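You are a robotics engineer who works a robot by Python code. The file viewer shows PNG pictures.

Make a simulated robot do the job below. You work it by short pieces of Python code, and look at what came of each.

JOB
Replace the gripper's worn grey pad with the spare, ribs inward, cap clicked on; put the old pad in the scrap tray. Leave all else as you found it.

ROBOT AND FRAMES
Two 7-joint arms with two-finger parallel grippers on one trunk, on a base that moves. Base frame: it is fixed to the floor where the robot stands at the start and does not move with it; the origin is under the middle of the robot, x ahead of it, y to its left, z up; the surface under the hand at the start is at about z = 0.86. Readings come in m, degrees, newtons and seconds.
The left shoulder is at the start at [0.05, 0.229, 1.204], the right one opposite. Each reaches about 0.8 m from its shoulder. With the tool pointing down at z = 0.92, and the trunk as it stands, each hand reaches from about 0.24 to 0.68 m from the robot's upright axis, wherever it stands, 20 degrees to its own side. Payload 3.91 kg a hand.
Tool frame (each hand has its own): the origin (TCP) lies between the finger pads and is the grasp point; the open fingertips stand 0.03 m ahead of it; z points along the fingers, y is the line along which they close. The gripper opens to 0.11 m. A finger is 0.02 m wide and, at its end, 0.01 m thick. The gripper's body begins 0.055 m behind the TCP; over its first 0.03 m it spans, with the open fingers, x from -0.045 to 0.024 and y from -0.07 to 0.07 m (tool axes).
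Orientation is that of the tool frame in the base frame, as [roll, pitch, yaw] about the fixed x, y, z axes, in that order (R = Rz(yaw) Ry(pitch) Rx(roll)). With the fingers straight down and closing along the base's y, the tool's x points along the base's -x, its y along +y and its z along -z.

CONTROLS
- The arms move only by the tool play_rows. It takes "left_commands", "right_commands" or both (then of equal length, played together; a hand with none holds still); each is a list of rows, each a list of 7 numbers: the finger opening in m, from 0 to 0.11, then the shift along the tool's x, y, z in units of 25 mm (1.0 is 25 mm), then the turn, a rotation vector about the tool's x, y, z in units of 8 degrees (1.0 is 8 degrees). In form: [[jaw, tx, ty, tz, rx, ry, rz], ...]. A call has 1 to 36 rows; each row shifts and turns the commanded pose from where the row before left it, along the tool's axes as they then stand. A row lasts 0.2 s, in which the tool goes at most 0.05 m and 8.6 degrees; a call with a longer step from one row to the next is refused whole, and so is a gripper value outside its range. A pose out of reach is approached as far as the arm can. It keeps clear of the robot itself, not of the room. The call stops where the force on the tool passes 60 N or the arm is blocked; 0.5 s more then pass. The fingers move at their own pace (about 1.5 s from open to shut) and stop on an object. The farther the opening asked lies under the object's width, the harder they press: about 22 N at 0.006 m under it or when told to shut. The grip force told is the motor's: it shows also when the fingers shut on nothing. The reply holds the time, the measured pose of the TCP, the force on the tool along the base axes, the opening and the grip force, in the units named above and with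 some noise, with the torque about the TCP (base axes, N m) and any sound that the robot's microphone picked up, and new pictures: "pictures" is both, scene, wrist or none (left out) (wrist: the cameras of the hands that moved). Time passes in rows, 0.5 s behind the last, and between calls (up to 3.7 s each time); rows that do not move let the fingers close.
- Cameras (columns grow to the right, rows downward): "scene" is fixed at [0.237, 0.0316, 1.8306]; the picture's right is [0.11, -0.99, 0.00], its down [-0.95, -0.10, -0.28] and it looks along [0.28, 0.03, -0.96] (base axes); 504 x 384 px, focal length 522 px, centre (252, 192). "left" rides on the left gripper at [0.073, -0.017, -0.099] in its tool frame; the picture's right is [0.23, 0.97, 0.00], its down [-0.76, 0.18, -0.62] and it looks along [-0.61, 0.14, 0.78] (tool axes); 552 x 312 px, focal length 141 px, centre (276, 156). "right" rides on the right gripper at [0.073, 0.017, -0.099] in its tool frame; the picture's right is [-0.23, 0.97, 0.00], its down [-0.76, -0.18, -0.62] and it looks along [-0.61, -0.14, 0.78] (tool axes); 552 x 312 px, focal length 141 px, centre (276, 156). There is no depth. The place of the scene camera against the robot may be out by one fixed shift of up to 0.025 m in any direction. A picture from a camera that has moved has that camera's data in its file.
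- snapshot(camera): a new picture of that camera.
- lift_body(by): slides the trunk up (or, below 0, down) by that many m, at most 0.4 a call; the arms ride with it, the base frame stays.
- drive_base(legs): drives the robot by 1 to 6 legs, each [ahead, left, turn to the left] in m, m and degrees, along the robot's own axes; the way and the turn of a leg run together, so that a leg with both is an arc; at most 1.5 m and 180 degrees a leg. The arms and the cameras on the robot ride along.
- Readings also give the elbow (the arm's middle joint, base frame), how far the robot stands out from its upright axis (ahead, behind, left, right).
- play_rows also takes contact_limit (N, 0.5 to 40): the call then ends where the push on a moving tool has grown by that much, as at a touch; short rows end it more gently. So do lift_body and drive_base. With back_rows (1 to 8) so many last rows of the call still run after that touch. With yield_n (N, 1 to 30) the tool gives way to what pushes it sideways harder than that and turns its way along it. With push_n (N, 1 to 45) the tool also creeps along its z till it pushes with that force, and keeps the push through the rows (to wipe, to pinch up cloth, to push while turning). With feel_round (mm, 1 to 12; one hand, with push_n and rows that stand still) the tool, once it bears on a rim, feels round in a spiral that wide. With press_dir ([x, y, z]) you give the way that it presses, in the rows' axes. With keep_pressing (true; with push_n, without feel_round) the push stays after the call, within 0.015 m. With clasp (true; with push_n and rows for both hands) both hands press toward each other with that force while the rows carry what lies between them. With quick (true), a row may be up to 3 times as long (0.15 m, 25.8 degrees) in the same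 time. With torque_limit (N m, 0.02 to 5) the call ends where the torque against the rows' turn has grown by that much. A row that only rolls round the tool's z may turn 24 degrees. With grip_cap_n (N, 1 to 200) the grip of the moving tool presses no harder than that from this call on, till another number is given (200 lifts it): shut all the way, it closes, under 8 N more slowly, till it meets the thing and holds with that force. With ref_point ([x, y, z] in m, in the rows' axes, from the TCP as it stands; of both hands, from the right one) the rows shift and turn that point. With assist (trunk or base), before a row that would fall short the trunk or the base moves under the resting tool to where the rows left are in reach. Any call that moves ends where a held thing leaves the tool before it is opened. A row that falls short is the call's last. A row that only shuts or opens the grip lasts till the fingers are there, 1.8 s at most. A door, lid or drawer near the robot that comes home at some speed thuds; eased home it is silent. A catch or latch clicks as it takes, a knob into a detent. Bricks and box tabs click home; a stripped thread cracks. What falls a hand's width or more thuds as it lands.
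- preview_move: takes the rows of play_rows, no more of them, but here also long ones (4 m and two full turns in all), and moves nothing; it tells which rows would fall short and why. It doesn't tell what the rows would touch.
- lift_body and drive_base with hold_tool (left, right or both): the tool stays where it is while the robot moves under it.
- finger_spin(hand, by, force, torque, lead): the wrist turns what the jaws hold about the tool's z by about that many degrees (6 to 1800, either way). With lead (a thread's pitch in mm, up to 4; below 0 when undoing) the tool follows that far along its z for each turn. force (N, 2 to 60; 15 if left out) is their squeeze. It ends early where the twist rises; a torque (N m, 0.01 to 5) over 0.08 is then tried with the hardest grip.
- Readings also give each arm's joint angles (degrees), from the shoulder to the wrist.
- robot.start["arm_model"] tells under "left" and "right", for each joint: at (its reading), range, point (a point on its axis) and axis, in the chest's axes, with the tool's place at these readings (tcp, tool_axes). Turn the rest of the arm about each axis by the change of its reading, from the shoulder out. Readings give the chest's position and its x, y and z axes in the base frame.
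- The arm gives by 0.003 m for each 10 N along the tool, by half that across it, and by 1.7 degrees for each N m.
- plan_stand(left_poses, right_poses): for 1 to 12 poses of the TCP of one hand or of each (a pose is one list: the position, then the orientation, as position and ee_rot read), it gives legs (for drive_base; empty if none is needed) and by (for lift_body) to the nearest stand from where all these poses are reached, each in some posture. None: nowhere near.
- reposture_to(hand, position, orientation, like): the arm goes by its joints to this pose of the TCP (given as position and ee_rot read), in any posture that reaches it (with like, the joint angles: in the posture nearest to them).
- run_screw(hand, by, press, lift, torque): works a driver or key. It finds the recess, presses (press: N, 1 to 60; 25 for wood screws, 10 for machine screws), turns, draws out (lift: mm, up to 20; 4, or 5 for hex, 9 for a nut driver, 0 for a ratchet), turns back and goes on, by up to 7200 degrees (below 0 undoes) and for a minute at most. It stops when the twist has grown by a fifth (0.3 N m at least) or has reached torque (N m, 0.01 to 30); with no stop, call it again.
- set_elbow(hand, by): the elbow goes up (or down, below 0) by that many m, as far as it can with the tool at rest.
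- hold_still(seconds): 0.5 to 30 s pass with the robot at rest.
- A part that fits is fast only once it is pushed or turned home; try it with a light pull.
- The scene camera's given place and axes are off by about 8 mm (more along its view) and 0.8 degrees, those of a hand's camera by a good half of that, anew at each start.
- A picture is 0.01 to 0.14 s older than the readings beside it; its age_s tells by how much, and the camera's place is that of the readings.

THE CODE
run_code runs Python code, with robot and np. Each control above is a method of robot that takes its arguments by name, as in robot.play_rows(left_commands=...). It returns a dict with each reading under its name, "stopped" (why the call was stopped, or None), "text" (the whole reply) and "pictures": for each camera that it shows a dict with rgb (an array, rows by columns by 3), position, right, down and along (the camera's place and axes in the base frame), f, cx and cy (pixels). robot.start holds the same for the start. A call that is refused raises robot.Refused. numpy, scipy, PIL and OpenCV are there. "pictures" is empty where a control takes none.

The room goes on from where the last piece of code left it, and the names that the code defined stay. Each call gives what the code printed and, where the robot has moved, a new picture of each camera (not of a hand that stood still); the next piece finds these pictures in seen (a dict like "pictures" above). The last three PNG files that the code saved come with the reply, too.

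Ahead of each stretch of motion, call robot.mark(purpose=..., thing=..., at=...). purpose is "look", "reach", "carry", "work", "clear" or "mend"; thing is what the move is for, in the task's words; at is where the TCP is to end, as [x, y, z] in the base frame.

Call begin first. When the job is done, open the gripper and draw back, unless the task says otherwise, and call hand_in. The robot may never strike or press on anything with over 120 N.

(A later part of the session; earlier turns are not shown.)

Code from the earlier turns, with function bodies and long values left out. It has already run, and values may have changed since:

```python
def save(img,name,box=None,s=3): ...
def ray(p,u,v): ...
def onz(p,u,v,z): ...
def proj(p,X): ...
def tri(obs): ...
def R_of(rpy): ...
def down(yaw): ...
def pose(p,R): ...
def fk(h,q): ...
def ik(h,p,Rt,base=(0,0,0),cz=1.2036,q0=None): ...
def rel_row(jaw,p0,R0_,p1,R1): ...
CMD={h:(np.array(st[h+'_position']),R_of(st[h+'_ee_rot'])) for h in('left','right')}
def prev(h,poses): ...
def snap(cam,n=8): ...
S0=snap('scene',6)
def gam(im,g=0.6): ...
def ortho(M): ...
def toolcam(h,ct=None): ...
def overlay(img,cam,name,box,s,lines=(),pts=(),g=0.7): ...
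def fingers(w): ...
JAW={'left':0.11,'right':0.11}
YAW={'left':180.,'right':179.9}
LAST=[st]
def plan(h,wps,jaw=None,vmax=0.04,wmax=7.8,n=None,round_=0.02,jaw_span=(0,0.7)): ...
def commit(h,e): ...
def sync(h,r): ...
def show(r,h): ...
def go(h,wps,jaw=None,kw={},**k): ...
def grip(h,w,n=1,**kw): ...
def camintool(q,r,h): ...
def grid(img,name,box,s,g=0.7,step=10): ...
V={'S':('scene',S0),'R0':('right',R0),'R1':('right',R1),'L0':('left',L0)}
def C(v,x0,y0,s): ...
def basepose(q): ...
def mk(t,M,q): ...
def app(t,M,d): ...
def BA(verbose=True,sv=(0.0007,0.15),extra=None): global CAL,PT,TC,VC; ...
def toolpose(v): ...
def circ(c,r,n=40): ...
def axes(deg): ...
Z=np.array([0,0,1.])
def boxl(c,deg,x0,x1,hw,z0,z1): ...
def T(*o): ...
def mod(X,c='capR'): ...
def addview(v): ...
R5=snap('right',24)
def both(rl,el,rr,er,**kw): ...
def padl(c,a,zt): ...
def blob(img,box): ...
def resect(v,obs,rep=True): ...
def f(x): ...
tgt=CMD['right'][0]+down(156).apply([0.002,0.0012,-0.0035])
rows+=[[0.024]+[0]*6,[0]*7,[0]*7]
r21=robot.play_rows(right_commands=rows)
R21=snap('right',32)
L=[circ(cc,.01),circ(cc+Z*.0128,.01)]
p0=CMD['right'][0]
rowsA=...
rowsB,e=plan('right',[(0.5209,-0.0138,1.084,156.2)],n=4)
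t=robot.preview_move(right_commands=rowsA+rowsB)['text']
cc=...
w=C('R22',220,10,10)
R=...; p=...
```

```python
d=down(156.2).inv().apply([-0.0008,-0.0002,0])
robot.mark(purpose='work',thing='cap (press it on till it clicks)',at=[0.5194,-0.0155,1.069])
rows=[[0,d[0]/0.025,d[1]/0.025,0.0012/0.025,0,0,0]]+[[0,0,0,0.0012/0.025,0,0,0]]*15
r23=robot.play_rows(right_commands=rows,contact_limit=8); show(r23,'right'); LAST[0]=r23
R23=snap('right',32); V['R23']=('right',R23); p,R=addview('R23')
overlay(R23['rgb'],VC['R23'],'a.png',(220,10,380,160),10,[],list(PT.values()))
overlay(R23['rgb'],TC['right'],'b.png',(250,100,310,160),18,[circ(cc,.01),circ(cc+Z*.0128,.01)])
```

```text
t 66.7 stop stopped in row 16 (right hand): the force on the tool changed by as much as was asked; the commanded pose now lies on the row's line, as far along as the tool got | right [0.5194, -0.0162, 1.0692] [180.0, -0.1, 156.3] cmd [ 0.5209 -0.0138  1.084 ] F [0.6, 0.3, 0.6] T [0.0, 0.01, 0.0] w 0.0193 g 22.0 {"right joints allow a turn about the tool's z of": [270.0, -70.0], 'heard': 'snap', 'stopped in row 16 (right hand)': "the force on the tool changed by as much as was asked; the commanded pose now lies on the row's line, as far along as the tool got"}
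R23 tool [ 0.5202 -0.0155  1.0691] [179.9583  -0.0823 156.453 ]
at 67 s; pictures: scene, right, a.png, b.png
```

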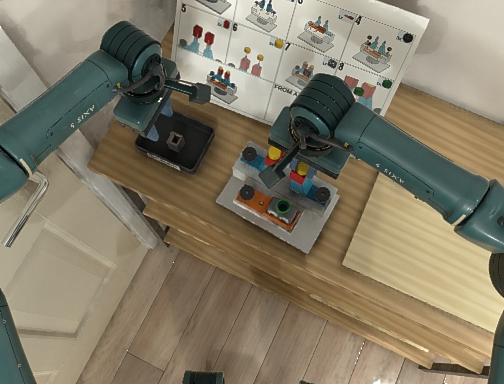

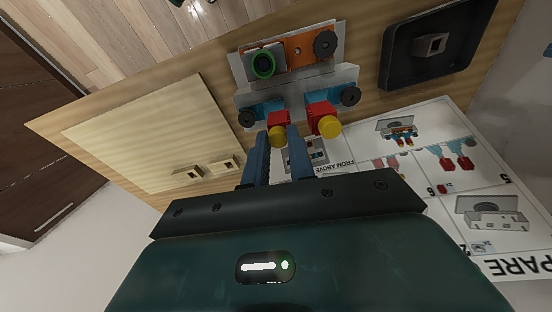

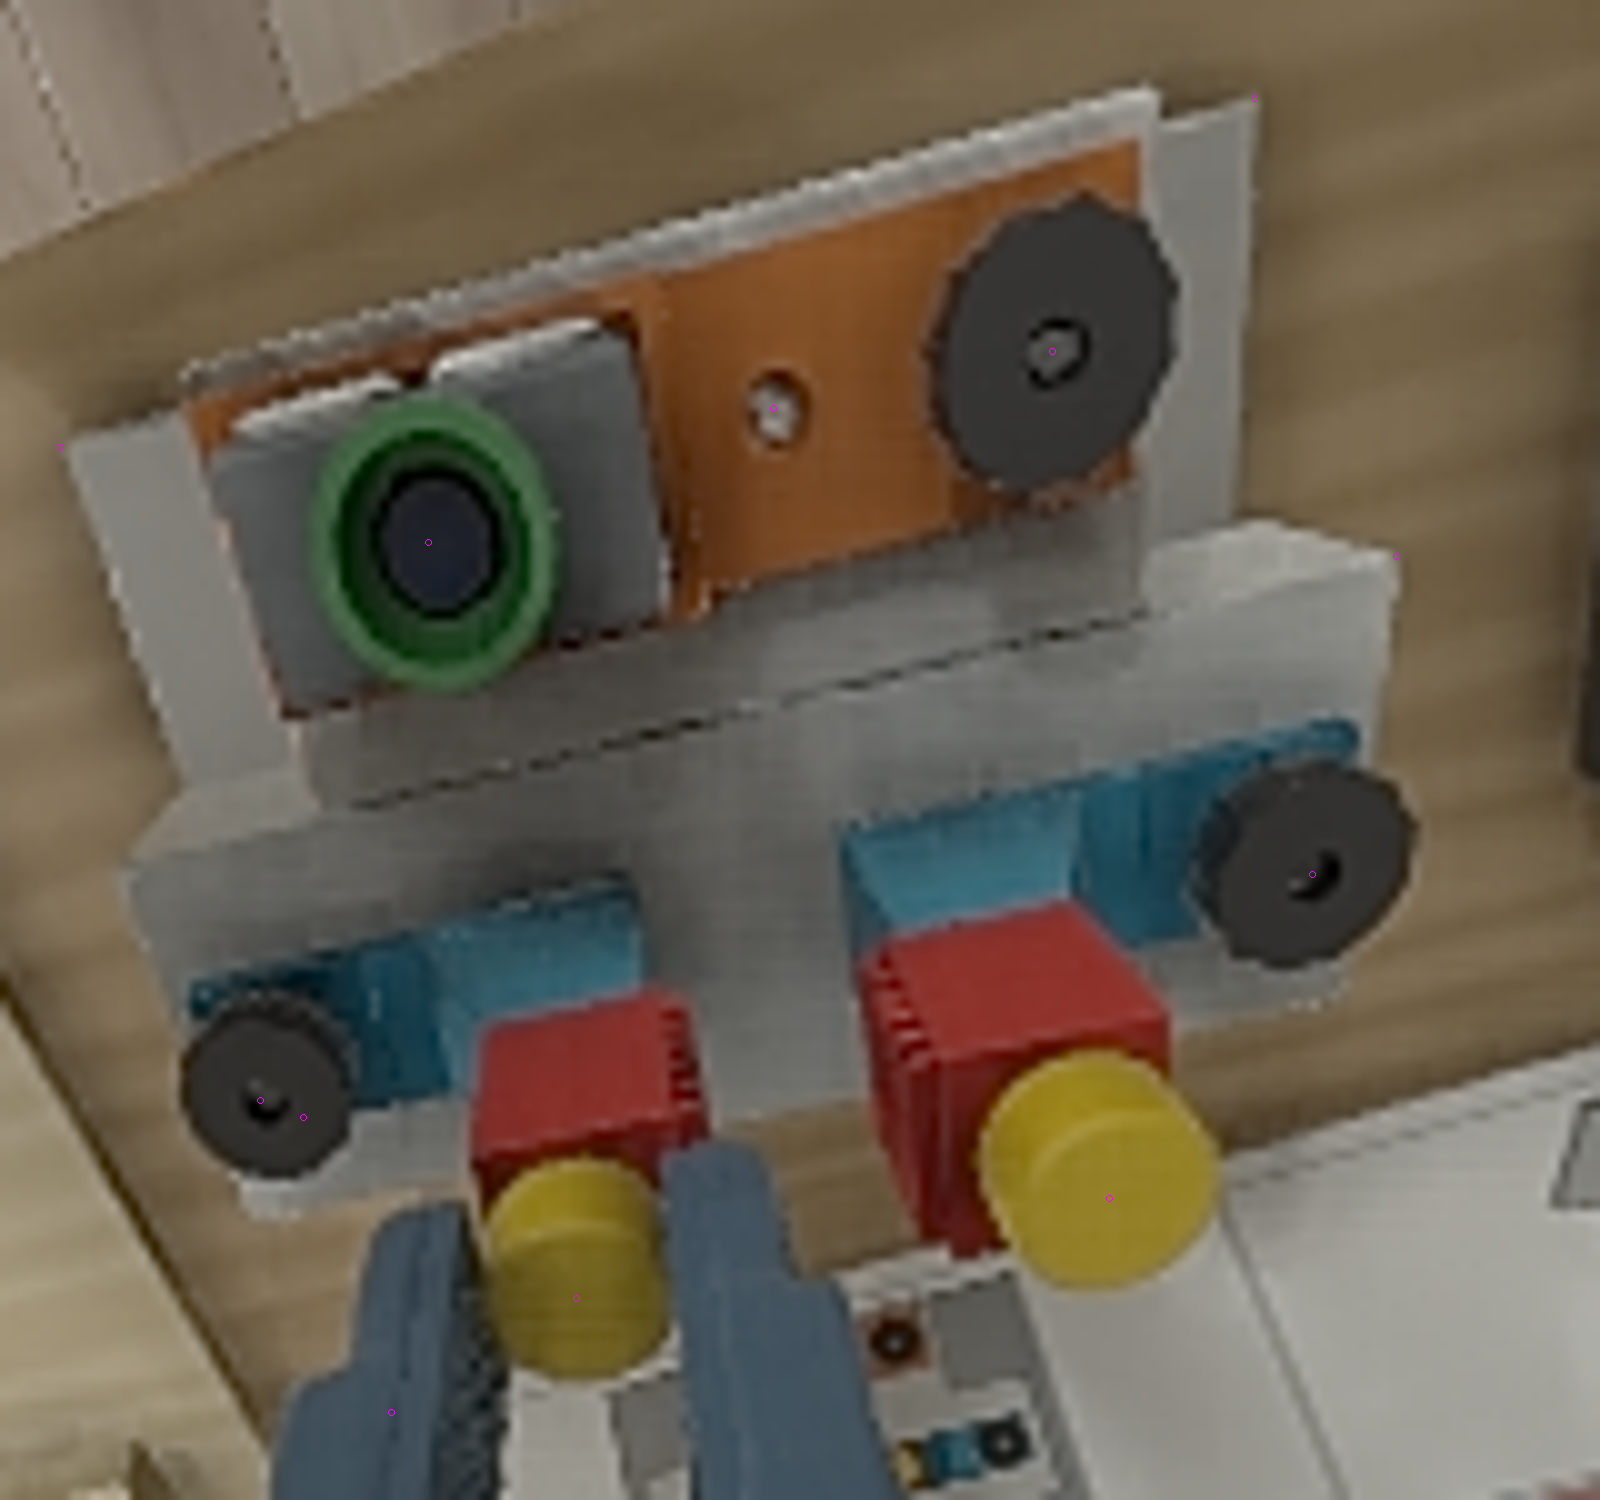

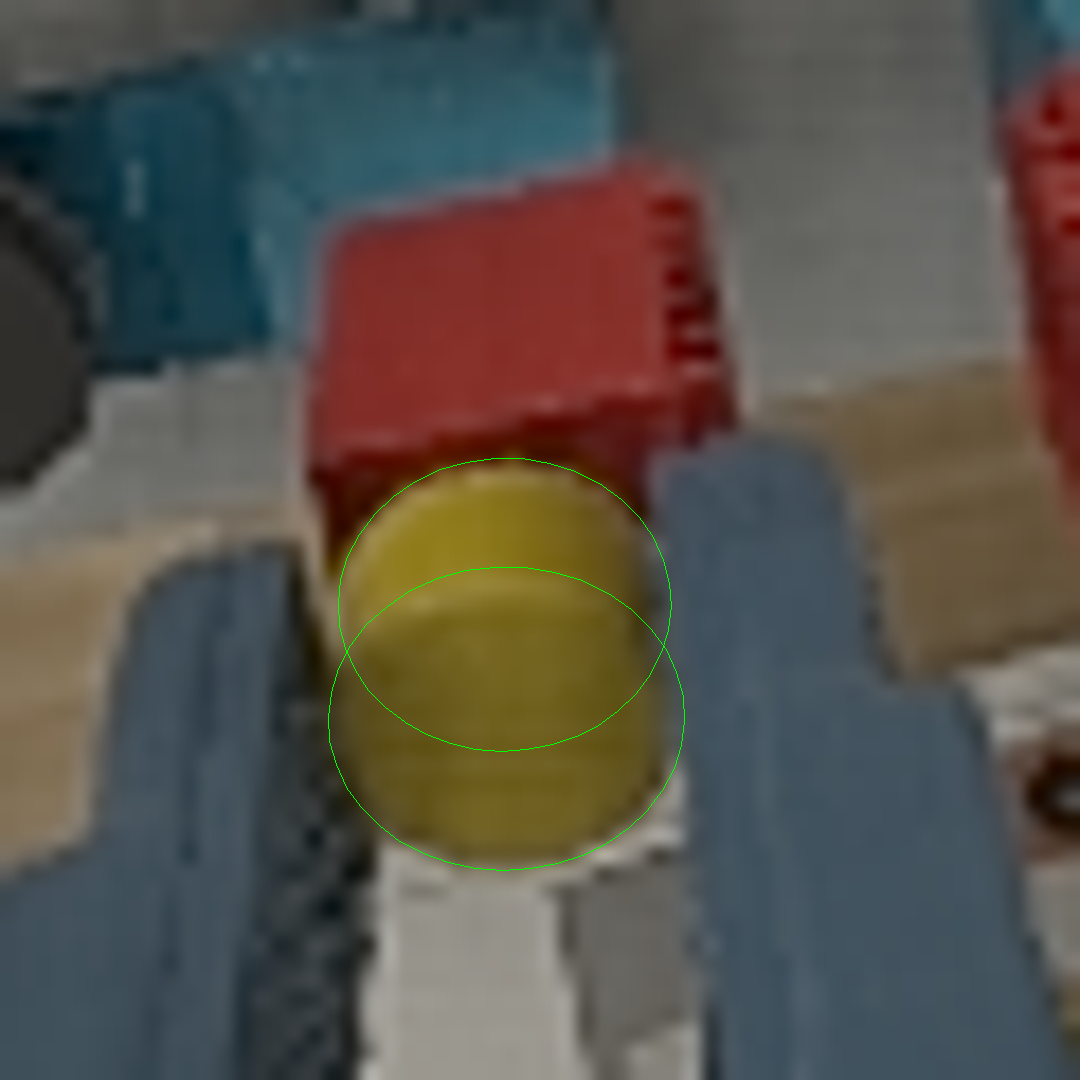

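```python
robot.mark(purpose='work',thing='cap (light pull to check that it holds)',at=[0.5194,-0.0155,1.07])
rows=[[0,0,0,-0.0003/0.025,0,0,0]]*7+[[0]*7]*2
r24=robot.play_rows(right_commands=rows,contact_limit=2.5); show(r24,'right'); LAST[0]=r24
R24=snap('right',32); V['R24']=('right',R24); p,R=addview('R24')
save(np.concatenate([gam(q['rgb'][90:155,255:350]) for q in(R23,R24)],1),'a.png',None,9)
import cv2
def sh(a,b,box):
    f=lambda q:(q['rgb'][box[1]:box[3],box[0]:box[2]].mean(2)).astype(np.float32)
    W=np.eye(2,3,dtype=np.float32); return cv2.findTransformECC(f(a),f(b),W,cv2.MOTION_TRANSLATION,(3,100,1e-6),None,3)[1][:,2]
print('shift capL px',sh(R23,R24,(305,95,350,145)),'per mm up',proj(VC['R23'],PT['capL']-Z*.001)-proj(VC['R23'],PT['capL']))
```

```text
t 67.6 stop stopped in row 2 (right hand): the force on the tool changed by as much as was asked; the commanded pose now lies on the row's line, as far along as the tool got | right [0.5193, -0.0162, 1.0692] [179.9, 0.0, 156.3] cmd [ 0.5209 -0.0138  1.084 ] F [2.3, 1.6, 0.2] T [0.01, -0.08, 0.04] w 0.0193 g 21.6 {"right joints allow a turn about the tool's z of": [270.0, -70.0], 'stopped in row 2 (right hand)': "the force on the tool changed by as much as was asked; the commanded pose now lies on the row's line, as far along as the tool got"}
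R24 tool [ 0.52   -0.0155  1.069 ] [179.8768  -0.0143 156.4257]
shift capL px [-0.0918 -0.0438] per mm up [-0.3141 -0.4972]
at 68 s; pictures: scene, a.png
```

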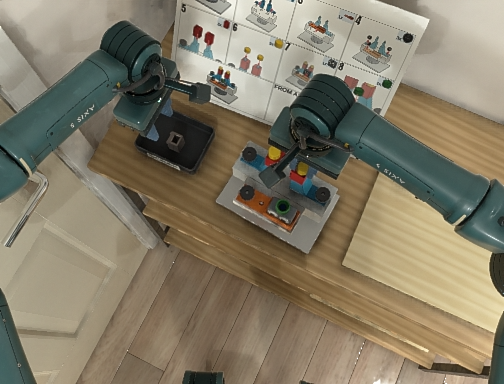

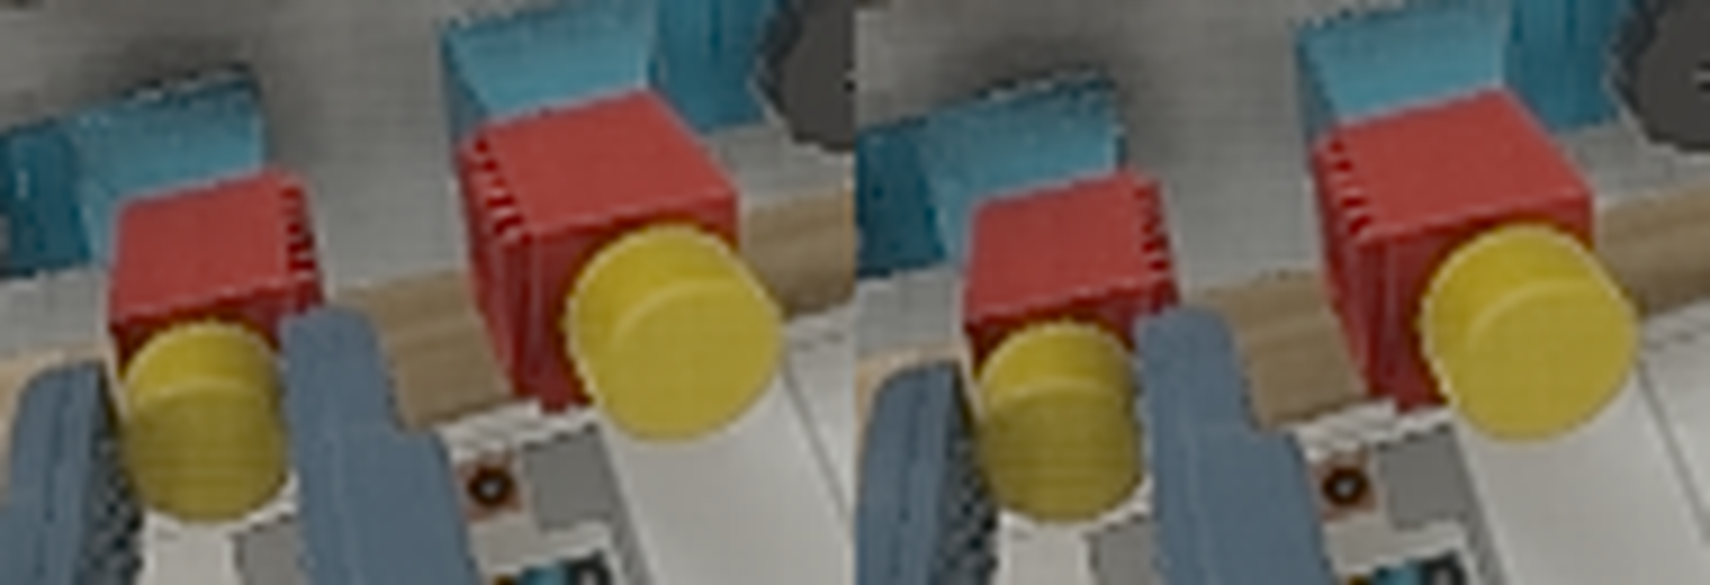

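```python
d=down(156.2).inv().apply([0.0003,0.0002,0.001])/0.025
r25=robot.play_rows(right_commands=[[0,*map(float,d/2),0,0,0]]*2+[[0]*7]*3); show(r25,'right'); LAST[0]=r25
R25=snap('right',32)
print('shift capL px',sh(R23,R25,(305,95,350,145)),'cap in hand',sh(R23,R25,(269,128,286,146)))
```

```text
t 68.7 stop None | right [0.5194, -0.0161, 1.0692] [180.0, 0.0, 156.3] cmd [ 0.5209 -0.0138  1.084 ] F [2.3, -0.4, -3.1] T [-0.03, -0.07, 0.0] w 0.0193 g 22.0 {'left_mean force': [0.7, 0.09, -0.21], 'right_mean force': [2.54, -0.71, -3.03], "right joints allow a turn about the tool's z of": [290.0, -70.0]}
shift capL px [ 0.0734 -0.0518] cap in hand [-0.0138  0.0109]
at 69 s; pictures: scene
```

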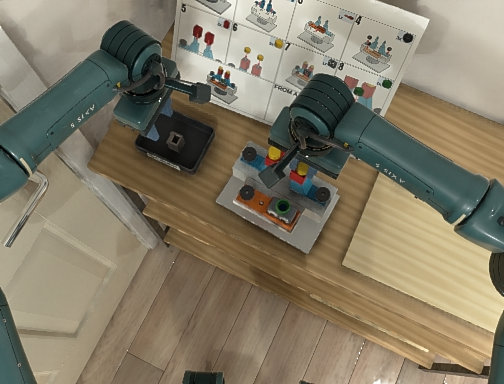

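```python
CMD['right']=(np.array([0.5192,-0.0157,1.070]),down(156.3)); YAW['right']=156.3; JAW['right']=0.036
robot.mark(purpose='clear',thing='cap, clicked on',at=[0.44,-0.17,1.17])
rows,e=plan('right',[(0.5192,-0.0157,1.125,156.3),(0.44,-0.17,1.17,156.3)],jaw=0.06,jaw_span=(0.4,1),vmax=0.03,round_=0.025)
rows=[[0.026]+[0]*6,[0.036]+[0]*6]+rows
t=robot.preview_move(right_commands=rows)['text']; print(t)
r26=robot.play_rows(right_commands=rows); commit('right',e); show(r26,'right')
S26=snap('scene',8); R26=snap('right',24)
save(np.concatenate([gam(q['rgb'][135:235,230:345]) for q in(S0,S26)],1),'a.png',None,8)
save(S26['rgb'],'b.png',None,3); grid(R26['rgb'],'c.png',(280,40,552,200),6)
```

```text
every row is in reach
t 72.5 stop None | right [0.4423, -0.1668, 1.1706] [179.7, 0.0, 156.4] cmd [ 0.44 -0.17  1.17] F [0.4, 0.8, 0.6] T [0.0, 0.02, 0.03] w 0.0597 g 0.0 {"right joints allow a turn about the tool's z of": [290.0, -80.0]}
at 72 s; pictures: scene, right, a.png, b.png, c.png
```

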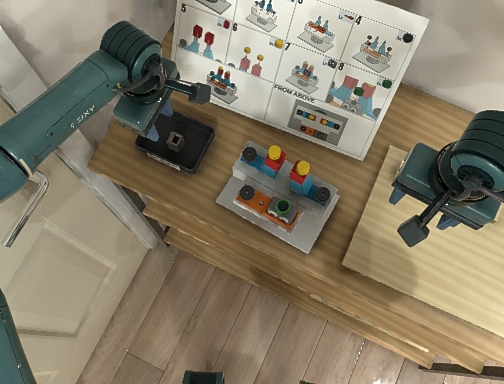

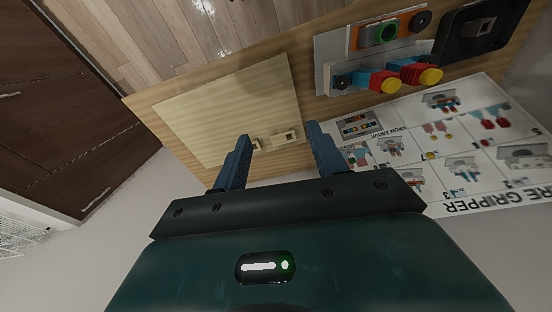

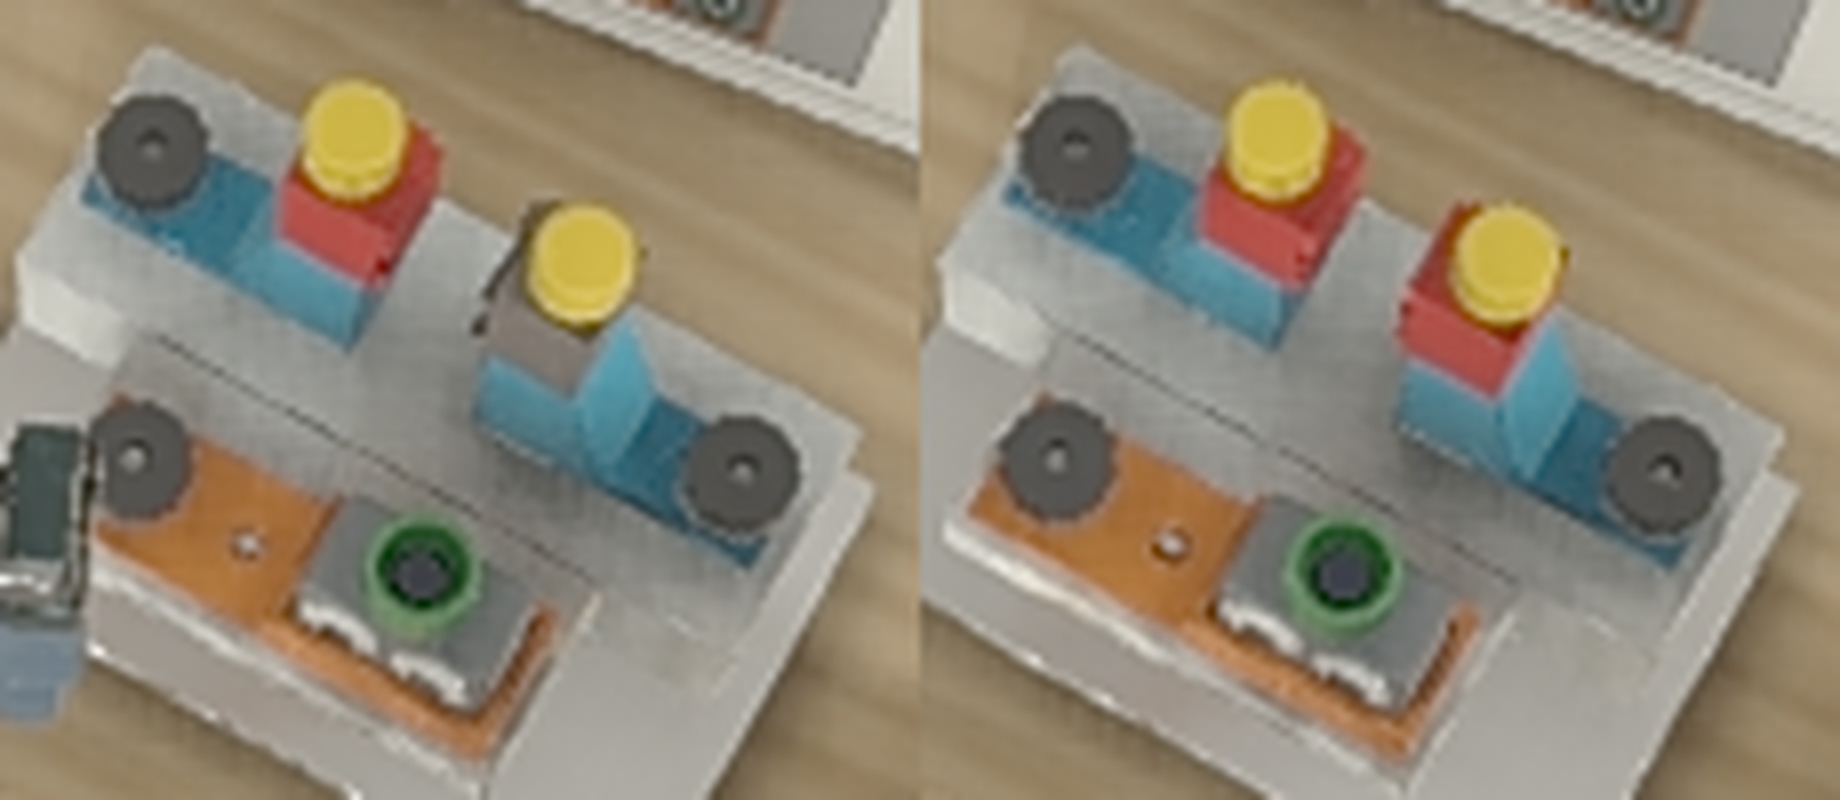

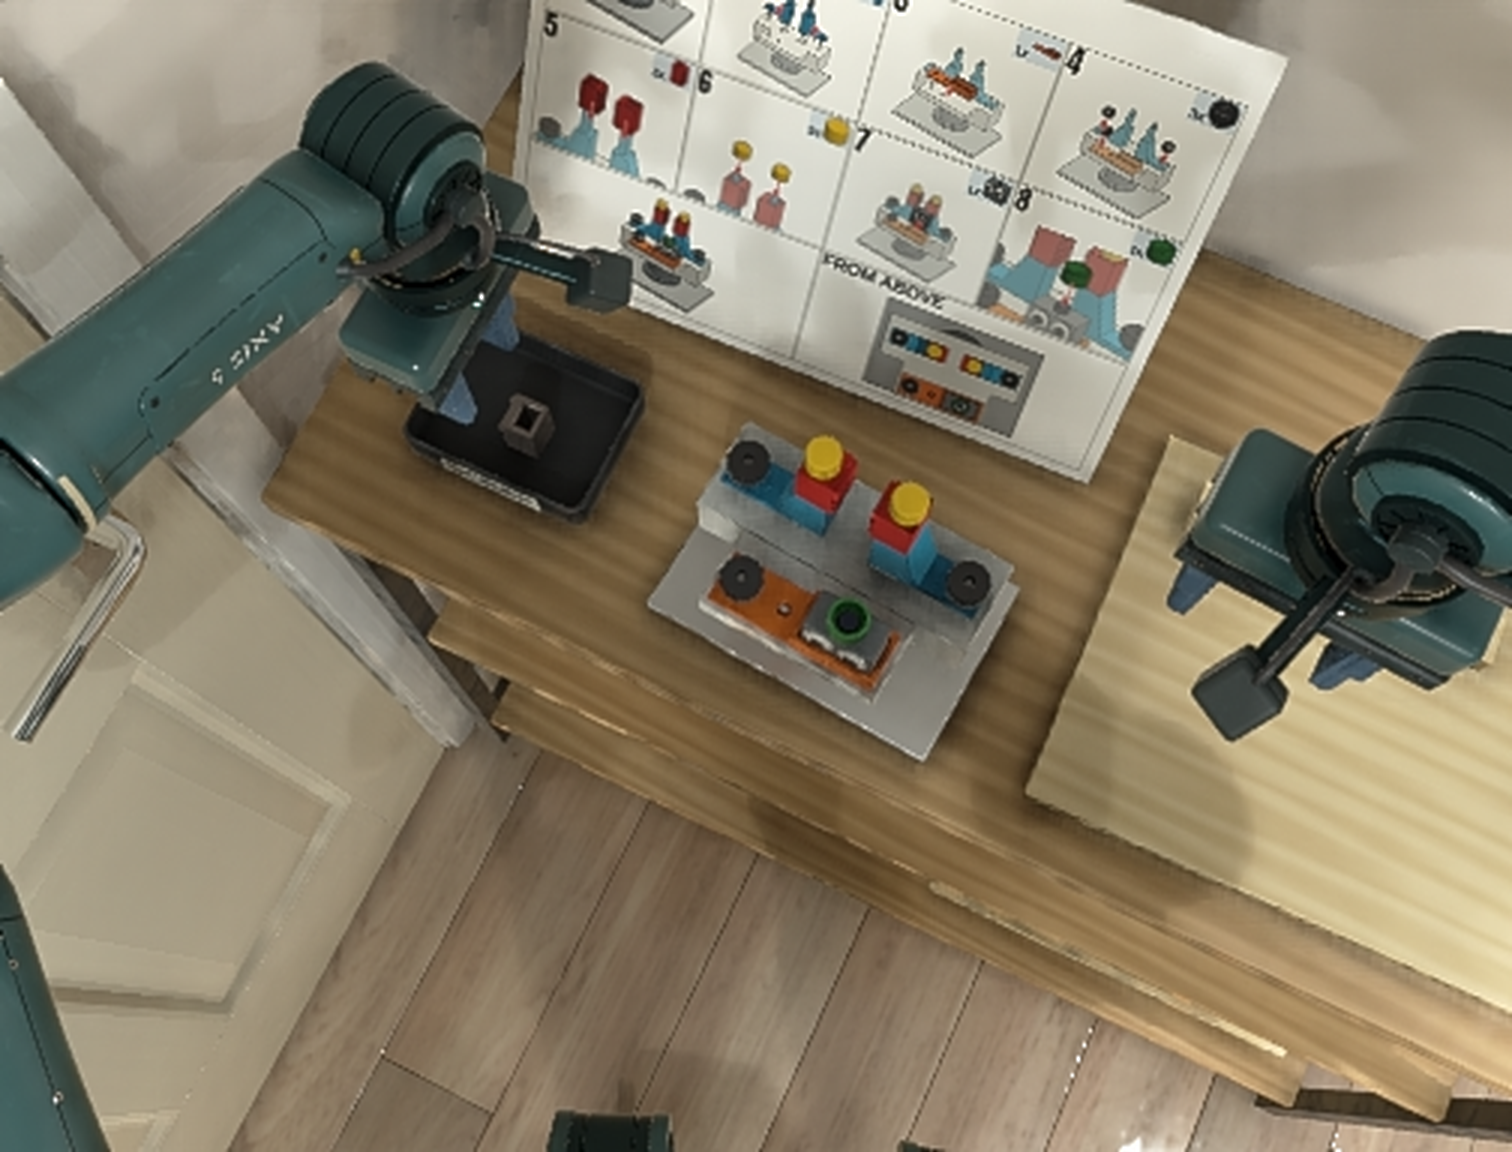

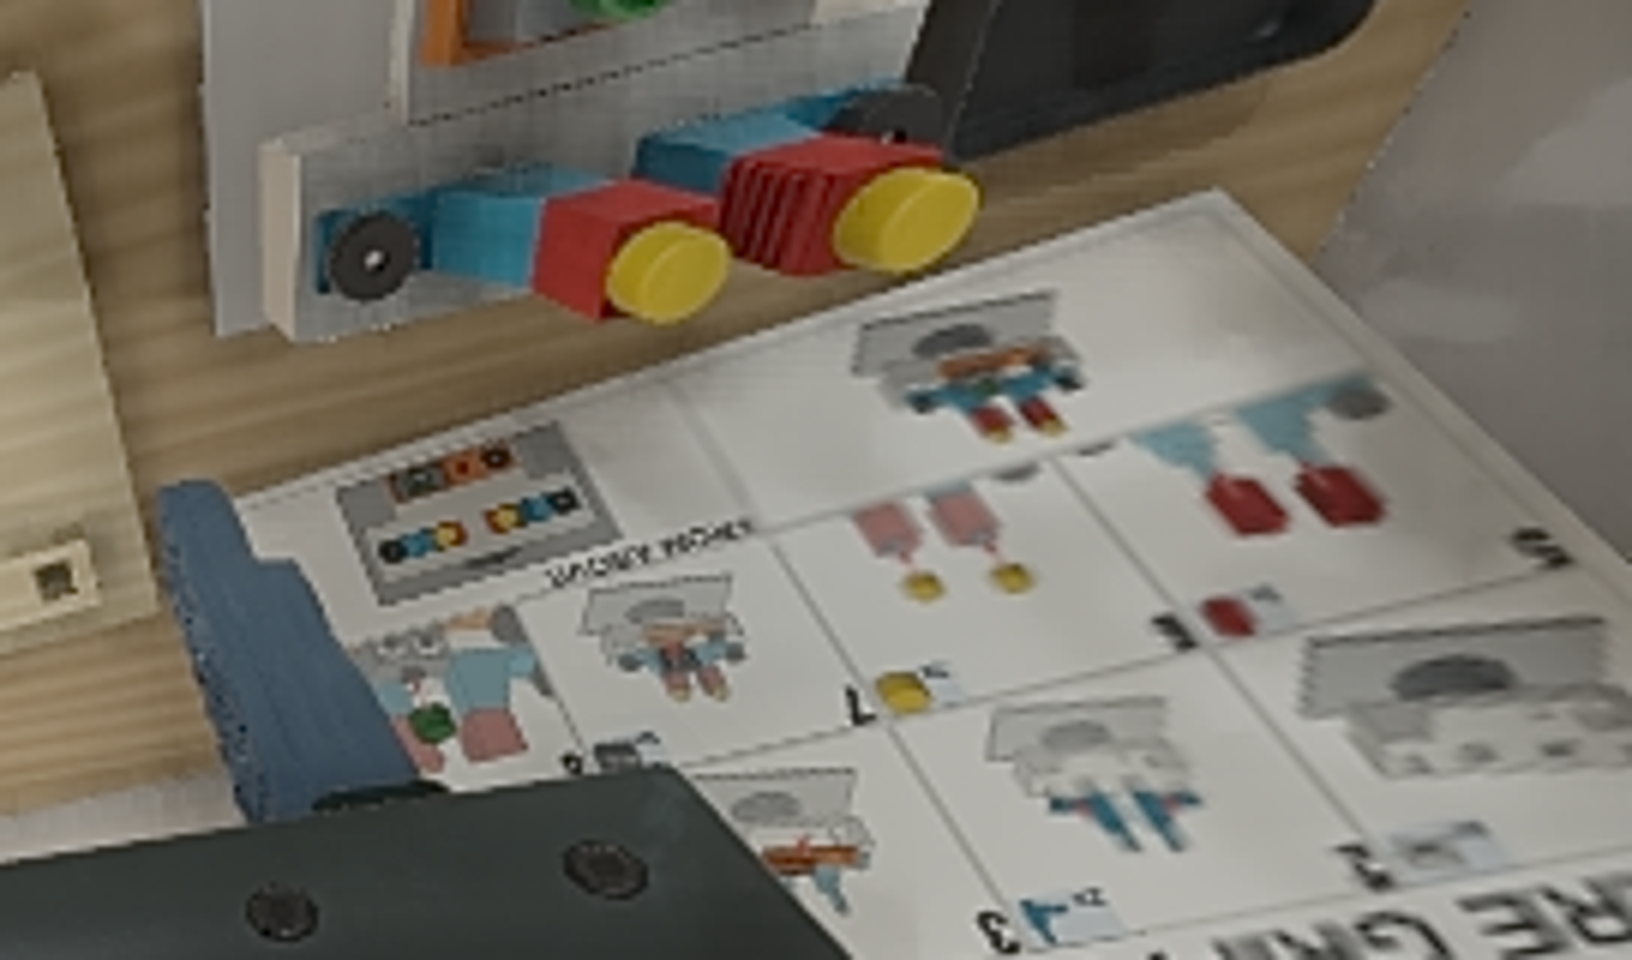

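Request:
hand_in()

```text
Handed in.
```

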